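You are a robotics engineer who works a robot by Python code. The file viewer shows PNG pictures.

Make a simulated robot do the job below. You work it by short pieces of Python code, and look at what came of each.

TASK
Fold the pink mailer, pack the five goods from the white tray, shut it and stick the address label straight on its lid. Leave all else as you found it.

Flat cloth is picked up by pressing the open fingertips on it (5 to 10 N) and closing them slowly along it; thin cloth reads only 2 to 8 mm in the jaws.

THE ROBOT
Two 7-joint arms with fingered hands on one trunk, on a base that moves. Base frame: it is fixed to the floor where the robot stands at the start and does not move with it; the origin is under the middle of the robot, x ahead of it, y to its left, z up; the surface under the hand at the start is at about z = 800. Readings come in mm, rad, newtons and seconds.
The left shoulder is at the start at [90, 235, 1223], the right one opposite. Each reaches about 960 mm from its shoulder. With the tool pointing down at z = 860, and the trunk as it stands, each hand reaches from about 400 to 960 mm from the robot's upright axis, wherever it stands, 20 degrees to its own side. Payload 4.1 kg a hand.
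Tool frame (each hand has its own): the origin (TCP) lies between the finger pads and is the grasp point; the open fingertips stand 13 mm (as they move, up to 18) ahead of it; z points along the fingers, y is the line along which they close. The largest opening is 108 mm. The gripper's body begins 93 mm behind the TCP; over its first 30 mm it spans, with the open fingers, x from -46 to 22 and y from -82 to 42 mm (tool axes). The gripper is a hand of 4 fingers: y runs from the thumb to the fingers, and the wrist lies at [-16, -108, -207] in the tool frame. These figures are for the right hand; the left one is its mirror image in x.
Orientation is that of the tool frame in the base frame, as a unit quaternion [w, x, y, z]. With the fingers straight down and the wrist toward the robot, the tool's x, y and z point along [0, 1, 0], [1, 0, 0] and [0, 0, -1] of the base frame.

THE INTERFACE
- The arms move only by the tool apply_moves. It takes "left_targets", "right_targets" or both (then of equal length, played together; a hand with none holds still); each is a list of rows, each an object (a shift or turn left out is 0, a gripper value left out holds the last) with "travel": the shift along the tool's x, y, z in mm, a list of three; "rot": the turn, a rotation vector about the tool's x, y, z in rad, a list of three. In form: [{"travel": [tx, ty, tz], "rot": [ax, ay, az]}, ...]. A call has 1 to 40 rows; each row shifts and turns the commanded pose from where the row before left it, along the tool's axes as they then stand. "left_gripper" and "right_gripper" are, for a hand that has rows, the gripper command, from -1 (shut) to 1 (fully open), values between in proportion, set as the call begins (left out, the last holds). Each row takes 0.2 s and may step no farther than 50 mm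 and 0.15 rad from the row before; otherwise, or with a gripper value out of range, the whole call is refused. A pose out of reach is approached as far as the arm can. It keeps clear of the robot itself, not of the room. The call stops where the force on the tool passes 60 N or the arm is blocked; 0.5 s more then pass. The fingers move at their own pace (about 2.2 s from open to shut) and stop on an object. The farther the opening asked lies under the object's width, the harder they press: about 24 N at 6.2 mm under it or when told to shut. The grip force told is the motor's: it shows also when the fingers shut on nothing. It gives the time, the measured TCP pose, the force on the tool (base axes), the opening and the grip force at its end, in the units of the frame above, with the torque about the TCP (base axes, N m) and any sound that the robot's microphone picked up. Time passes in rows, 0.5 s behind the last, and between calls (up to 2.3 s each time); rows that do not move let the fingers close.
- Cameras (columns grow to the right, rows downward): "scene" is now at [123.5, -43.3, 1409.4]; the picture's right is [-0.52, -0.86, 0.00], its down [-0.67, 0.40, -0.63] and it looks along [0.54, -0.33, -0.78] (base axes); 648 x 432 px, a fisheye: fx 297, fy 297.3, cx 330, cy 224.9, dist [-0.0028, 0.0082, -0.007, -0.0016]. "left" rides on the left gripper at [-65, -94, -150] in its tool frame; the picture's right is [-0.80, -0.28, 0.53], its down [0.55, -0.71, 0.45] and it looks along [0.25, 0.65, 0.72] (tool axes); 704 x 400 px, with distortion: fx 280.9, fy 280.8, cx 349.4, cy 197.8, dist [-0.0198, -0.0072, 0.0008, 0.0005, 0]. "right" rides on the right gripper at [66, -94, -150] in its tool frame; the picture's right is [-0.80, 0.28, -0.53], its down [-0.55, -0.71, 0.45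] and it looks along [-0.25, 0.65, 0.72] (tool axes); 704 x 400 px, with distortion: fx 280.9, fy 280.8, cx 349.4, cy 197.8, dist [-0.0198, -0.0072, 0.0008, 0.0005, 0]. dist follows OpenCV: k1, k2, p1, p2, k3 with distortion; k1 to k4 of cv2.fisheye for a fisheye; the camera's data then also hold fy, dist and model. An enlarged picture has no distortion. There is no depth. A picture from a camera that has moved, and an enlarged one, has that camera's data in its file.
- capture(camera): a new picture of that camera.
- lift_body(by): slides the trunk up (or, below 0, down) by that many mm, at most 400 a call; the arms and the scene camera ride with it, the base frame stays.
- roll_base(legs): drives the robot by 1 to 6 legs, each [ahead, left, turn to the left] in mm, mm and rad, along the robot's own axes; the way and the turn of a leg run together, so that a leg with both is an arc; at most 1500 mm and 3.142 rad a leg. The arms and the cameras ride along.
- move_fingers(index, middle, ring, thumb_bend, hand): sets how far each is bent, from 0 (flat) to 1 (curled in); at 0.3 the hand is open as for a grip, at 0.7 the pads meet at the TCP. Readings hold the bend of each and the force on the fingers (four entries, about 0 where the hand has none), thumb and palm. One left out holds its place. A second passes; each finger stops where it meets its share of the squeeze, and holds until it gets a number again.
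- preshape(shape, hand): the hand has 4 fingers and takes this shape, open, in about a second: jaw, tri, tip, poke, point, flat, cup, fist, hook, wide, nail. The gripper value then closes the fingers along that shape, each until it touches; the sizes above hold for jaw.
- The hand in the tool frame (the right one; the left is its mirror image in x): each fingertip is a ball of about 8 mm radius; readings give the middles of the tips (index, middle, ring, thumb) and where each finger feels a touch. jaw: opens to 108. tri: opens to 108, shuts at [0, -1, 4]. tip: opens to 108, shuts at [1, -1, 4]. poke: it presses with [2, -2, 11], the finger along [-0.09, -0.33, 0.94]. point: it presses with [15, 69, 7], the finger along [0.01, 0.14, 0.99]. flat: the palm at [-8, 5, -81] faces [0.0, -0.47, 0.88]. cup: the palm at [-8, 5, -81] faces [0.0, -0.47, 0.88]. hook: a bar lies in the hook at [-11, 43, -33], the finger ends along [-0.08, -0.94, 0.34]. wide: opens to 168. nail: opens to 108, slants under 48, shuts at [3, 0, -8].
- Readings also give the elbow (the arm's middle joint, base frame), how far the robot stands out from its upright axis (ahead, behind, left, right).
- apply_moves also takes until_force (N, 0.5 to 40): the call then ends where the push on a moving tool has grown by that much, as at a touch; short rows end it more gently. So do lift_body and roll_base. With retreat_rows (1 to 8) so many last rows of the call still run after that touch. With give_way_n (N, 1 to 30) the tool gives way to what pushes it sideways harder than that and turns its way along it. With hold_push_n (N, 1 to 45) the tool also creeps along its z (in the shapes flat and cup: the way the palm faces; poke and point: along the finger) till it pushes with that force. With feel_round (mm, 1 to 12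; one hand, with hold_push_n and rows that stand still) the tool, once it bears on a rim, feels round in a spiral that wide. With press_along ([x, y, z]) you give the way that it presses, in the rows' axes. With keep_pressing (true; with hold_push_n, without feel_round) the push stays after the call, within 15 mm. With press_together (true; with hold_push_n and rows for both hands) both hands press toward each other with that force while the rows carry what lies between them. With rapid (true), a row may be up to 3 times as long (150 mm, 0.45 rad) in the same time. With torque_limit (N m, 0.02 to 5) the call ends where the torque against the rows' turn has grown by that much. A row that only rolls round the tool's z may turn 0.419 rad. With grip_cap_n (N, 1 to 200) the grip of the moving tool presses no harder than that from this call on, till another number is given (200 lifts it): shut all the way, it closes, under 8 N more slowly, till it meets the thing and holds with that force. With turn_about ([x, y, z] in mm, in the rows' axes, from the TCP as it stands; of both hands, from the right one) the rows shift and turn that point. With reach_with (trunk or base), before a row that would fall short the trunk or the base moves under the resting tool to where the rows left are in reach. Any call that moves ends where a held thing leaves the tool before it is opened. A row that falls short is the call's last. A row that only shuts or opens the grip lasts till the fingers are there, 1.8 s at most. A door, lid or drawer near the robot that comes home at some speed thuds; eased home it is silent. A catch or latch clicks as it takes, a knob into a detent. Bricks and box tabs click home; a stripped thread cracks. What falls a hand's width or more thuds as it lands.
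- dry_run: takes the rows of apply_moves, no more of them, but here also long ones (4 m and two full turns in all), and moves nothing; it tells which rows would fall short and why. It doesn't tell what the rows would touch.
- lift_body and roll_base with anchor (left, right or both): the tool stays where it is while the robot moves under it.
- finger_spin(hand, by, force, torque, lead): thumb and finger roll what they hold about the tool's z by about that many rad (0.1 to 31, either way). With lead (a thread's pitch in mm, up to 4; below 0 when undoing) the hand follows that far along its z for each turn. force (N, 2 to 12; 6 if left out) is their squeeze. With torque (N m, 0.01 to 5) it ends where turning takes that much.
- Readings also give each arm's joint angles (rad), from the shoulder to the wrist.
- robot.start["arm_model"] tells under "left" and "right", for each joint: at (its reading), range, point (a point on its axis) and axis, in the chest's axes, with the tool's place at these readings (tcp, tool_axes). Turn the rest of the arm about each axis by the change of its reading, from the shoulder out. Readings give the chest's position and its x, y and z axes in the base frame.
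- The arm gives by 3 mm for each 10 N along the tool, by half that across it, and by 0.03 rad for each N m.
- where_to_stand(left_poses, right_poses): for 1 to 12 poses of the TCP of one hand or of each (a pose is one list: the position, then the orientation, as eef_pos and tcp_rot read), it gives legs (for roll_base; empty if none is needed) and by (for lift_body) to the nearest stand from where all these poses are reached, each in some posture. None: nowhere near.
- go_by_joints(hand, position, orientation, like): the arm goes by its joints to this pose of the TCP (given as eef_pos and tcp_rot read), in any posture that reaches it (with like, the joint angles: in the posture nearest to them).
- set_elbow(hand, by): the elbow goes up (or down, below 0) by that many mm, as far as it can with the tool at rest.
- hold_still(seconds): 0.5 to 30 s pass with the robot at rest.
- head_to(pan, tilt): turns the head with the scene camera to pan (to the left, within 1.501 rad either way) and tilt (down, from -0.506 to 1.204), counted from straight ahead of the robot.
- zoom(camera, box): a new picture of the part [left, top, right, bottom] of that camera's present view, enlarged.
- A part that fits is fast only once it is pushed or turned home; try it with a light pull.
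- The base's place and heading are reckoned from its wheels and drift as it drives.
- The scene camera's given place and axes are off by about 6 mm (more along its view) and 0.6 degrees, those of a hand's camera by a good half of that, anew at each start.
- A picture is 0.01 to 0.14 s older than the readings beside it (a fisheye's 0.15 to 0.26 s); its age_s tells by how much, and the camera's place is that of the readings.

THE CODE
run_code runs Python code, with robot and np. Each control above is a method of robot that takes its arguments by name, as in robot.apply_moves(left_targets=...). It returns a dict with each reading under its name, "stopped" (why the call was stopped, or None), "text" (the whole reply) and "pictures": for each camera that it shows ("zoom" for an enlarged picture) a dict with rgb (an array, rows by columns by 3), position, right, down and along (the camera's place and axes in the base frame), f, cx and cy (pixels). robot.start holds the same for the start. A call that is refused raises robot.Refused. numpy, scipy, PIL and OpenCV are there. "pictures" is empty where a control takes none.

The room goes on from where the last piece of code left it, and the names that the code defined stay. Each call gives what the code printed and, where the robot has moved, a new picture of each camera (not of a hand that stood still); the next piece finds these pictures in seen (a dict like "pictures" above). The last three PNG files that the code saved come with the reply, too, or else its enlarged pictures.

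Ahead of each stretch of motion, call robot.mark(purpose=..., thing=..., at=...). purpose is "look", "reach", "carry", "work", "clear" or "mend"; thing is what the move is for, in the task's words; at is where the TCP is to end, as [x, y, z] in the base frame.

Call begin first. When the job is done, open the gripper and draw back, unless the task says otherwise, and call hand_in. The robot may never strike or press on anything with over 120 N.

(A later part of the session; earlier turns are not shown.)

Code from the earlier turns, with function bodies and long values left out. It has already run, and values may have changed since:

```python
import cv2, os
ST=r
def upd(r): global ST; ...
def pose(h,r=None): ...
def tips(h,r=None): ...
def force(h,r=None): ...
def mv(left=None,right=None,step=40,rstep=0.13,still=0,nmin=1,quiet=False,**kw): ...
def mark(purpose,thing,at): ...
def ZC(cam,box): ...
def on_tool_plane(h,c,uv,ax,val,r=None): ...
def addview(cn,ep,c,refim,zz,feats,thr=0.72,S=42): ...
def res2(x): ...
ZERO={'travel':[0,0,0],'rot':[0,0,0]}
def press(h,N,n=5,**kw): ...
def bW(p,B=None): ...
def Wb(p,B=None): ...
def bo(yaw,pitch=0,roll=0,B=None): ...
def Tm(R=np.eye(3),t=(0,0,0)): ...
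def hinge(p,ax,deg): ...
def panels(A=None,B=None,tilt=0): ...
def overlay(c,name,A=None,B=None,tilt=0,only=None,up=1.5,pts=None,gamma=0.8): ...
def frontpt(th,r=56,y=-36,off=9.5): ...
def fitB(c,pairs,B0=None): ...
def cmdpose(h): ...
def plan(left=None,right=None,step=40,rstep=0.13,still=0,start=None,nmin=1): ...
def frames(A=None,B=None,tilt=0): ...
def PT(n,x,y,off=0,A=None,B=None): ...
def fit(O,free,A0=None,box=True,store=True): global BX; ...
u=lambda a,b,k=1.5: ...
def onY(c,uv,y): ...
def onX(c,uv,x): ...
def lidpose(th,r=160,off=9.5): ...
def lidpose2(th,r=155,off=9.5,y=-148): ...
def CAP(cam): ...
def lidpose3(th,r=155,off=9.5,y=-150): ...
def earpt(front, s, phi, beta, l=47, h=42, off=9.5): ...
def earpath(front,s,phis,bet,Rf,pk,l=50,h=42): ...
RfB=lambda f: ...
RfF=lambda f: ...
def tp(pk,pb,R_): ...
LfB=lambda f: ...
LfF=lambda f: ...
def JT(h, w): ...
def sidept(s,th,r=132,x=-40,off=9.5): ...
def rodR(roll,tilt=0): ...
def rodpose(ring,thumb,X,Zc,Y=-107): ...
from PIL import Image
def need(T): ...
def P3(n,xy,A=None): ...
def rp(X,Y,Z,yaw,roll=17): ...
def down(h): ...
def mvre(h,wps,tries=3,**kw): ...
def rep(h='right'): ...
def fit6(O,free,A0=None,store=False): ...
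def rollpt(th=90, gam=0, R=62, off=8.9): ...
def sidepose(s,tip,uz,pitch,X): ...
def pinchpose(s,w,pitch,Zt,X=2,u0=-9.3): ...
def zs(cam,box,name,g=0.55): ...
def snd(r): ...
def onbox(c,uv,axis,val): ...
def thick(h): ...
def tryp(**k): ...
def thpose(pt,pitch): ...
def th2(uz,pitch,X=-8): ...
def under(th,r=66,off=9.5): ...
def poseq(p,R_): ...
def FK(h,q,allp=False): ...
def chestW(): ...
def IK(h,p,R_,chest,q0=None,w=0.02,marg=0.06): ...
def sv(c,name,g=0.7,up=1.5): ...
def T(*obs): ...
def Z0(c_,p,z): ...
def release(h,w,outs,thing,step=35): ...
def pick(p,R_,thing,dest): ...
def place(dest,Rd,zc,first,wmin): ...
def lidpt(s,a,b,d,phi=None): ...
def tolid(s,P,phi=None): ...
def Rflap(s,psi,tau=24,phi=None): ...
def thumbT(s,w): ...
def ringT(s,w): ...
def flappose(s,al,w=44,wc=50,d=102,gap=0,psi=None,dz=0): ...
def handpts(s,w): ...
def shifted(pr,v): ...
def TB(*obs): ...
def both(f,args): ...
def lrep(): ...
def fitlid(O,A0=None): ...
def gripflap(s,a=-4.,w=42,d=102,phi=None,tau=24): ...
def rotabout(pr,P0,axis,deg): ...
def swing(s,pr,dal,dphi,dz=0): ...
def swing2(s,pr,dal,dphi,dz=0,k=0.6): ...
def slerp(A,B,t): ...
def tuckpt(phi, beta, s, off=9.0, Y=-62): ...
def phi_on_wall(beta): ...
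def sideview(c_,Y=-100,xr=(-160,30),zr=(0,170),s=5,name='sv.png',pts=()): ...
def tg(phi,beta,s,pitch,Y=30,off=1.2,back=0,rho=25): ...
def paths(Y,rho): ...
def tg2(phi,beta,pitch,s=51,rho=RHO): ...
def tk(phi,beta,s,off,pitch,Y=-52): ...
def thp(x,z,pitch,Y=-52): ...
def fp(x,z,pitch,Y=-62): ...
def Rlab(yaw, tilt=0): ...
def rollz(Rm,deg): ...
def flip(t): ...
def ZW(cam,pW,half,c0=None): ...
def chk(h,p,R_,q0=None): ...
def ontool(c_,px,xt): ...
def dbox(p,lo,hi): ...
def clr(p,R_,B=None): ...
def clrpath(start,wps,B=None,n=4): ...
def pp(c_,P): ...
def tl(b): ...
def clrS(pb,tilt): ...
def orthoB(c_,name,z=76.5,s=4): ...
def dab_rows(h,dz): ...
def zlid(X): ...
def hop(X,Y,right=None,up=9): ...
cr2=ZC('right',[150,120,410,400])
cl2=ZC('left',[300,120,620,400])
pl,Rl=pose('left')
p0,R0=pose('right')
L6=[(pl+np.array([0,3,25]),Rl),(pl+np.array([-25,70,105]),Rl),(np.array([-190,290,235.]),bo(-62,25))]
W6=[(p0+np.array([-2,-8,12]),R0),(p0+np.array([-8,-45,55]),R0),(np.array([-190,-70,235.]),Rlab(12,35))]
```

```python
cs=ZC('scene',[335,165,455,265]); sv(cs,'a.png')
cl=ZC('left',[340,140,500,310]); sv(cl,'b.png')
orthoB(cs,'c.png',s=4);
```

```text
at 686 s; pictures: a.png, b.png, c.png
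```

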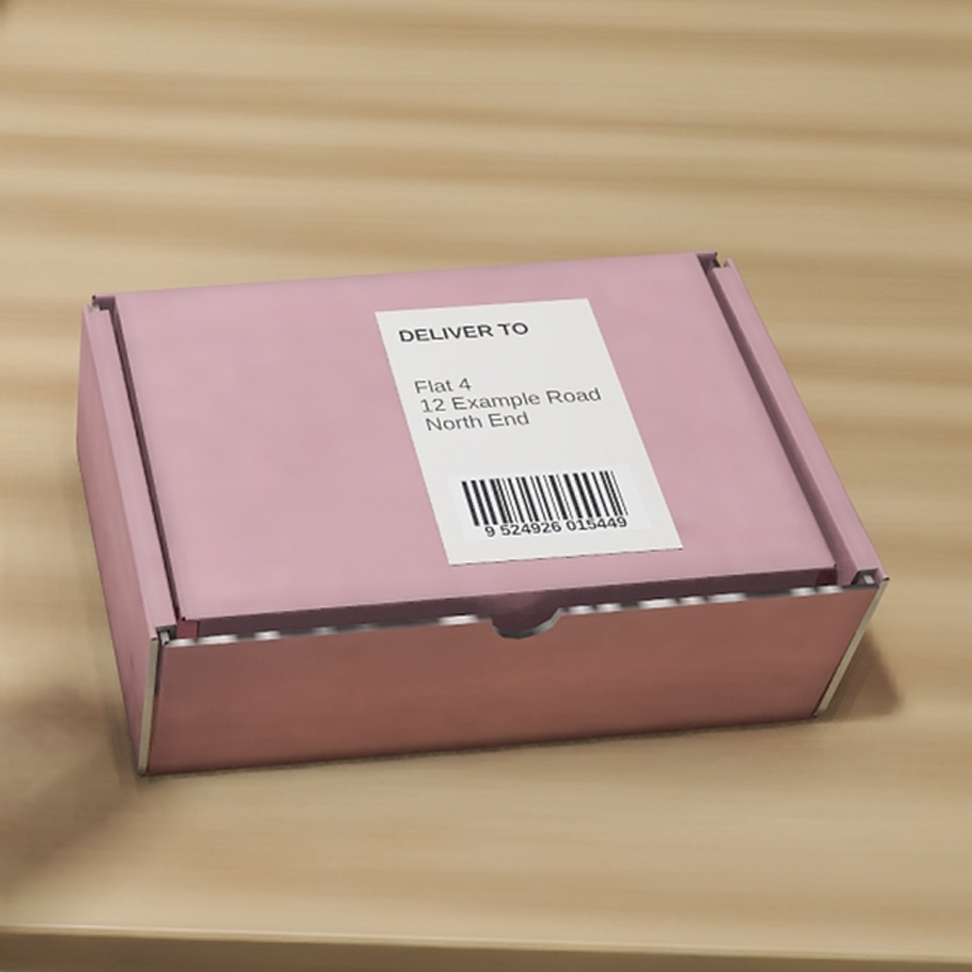

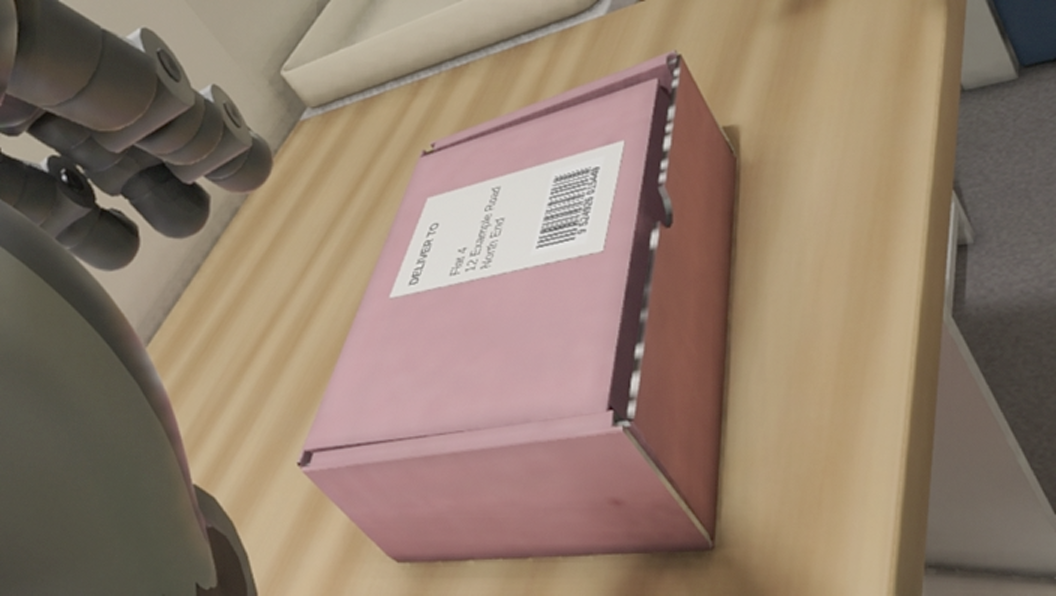

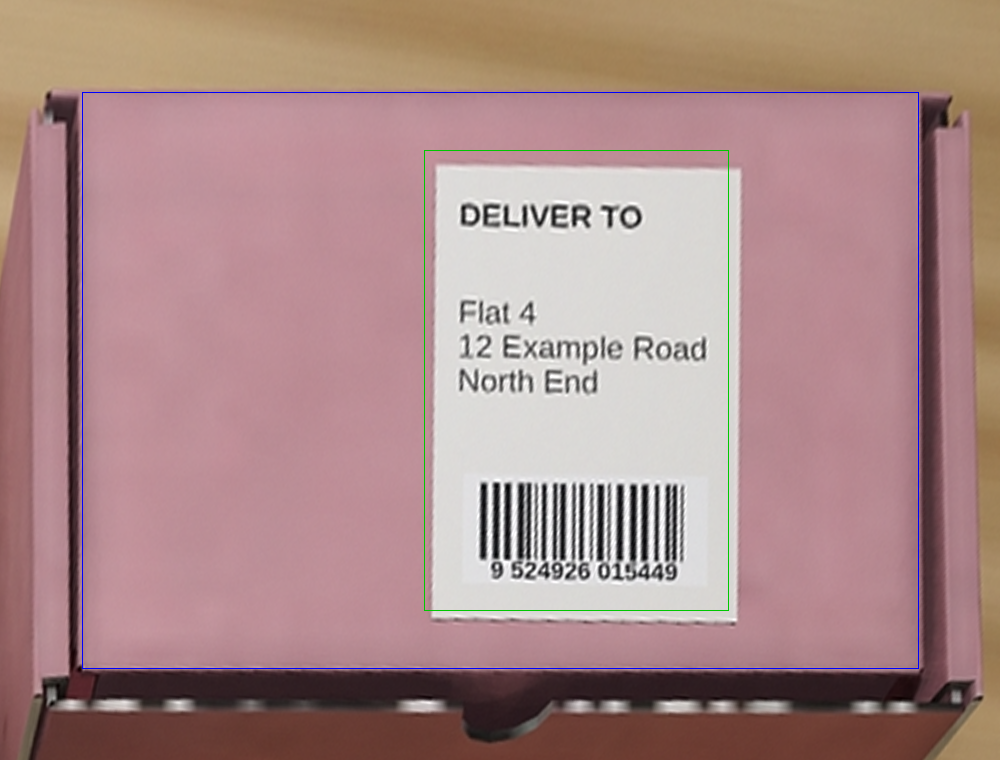

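```python
a,b,c,d=[onbox(cs,u(*p),2,z) for p,z in [((375,312),76),((587,298),76),((449,563),71.3),((682,547),71.3)]]
e,f=[onbox(cs,u(*p),2,76.5) for p in [(115,295),(695,253)]]
print('label',a,b,c,d)
print('top edge',np.degrees(np.arctan2(b[0]-a[0],a[1]-b[1])),'hinge',np.degrees(np.arctan2(f[0]-e[0],e[1]-f[1])),'side',np.degrees(np.arctan2(a[1]-c[1],a[0]-c[0])))
print('lid front',TB((cs,(837,566)),(cl,(658,80))),'rim',TB((cs,(888,578)),(cl,(677,53))))
ct=ZC('scene',[165,70,335,260]); sv(ct,'a.png')
st=robot.start['pictures']['scene']; Image.fromarray(cv2.resize(st['rgb'],None,fx=1.6,fy=1.6)).save('b.png')
```

```text
label [53.42 15.93 76.  ] [ 52.53 -59.95  76.  ] [-59.18  17.17  71.3 ] [-60.51 -58.84  71.3 ]
top edge -0.6671789406106472 hinge -0.06051912306912716 side -0.6281638859091688
lid front (array([ -70.5, -107.8,   67.1]), [0.3, 0.3]) rim (array([ -81.4, -118.9,   71.9]), [0.6, 0.6])
at 686 s; pictures: a.png, b.png
```

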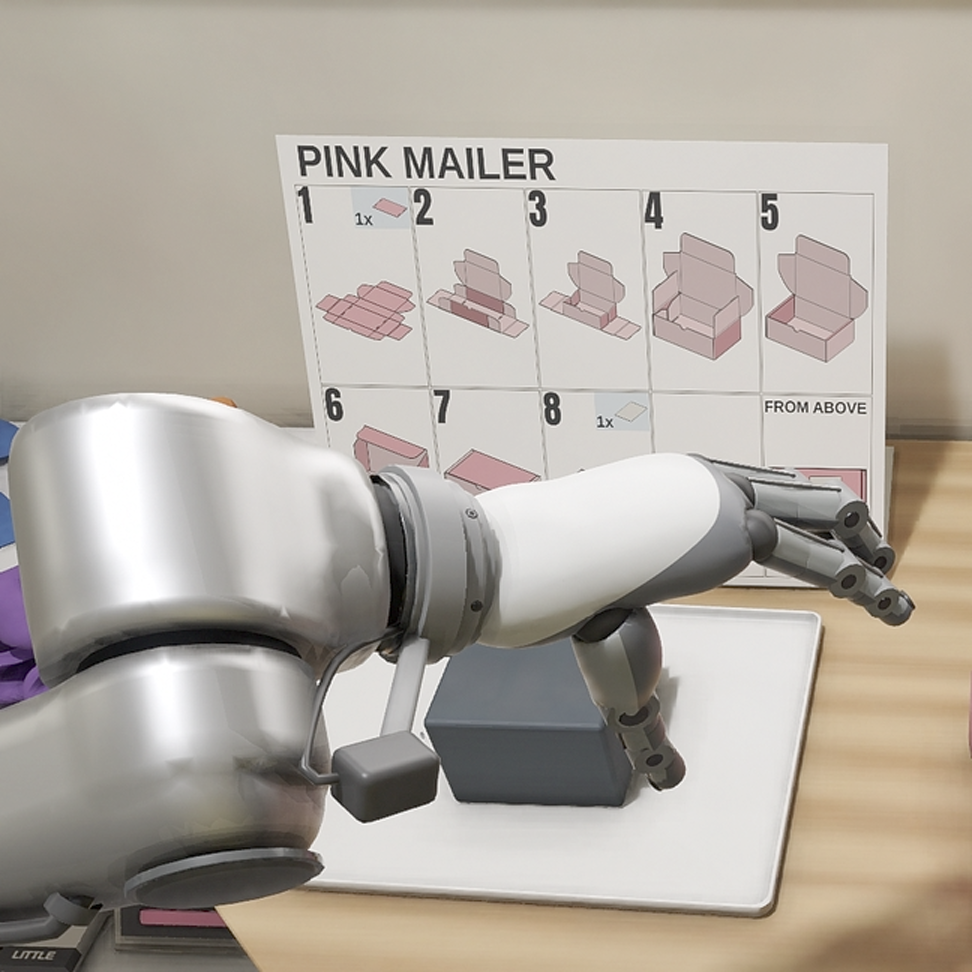

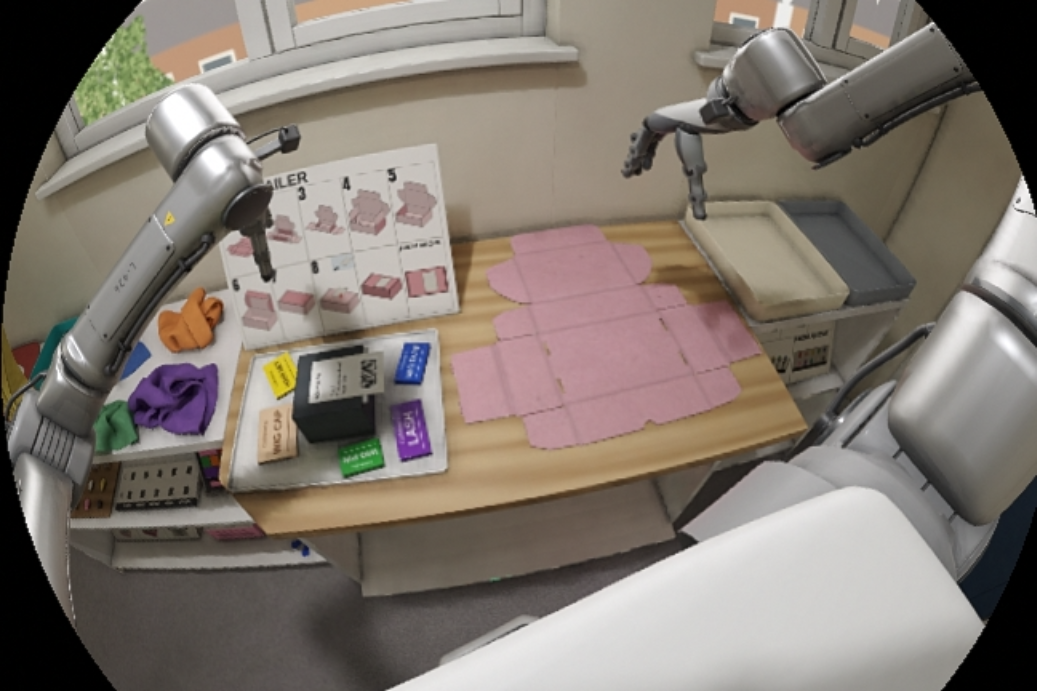

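Request:
hand_in()

```text
Handed in.
```

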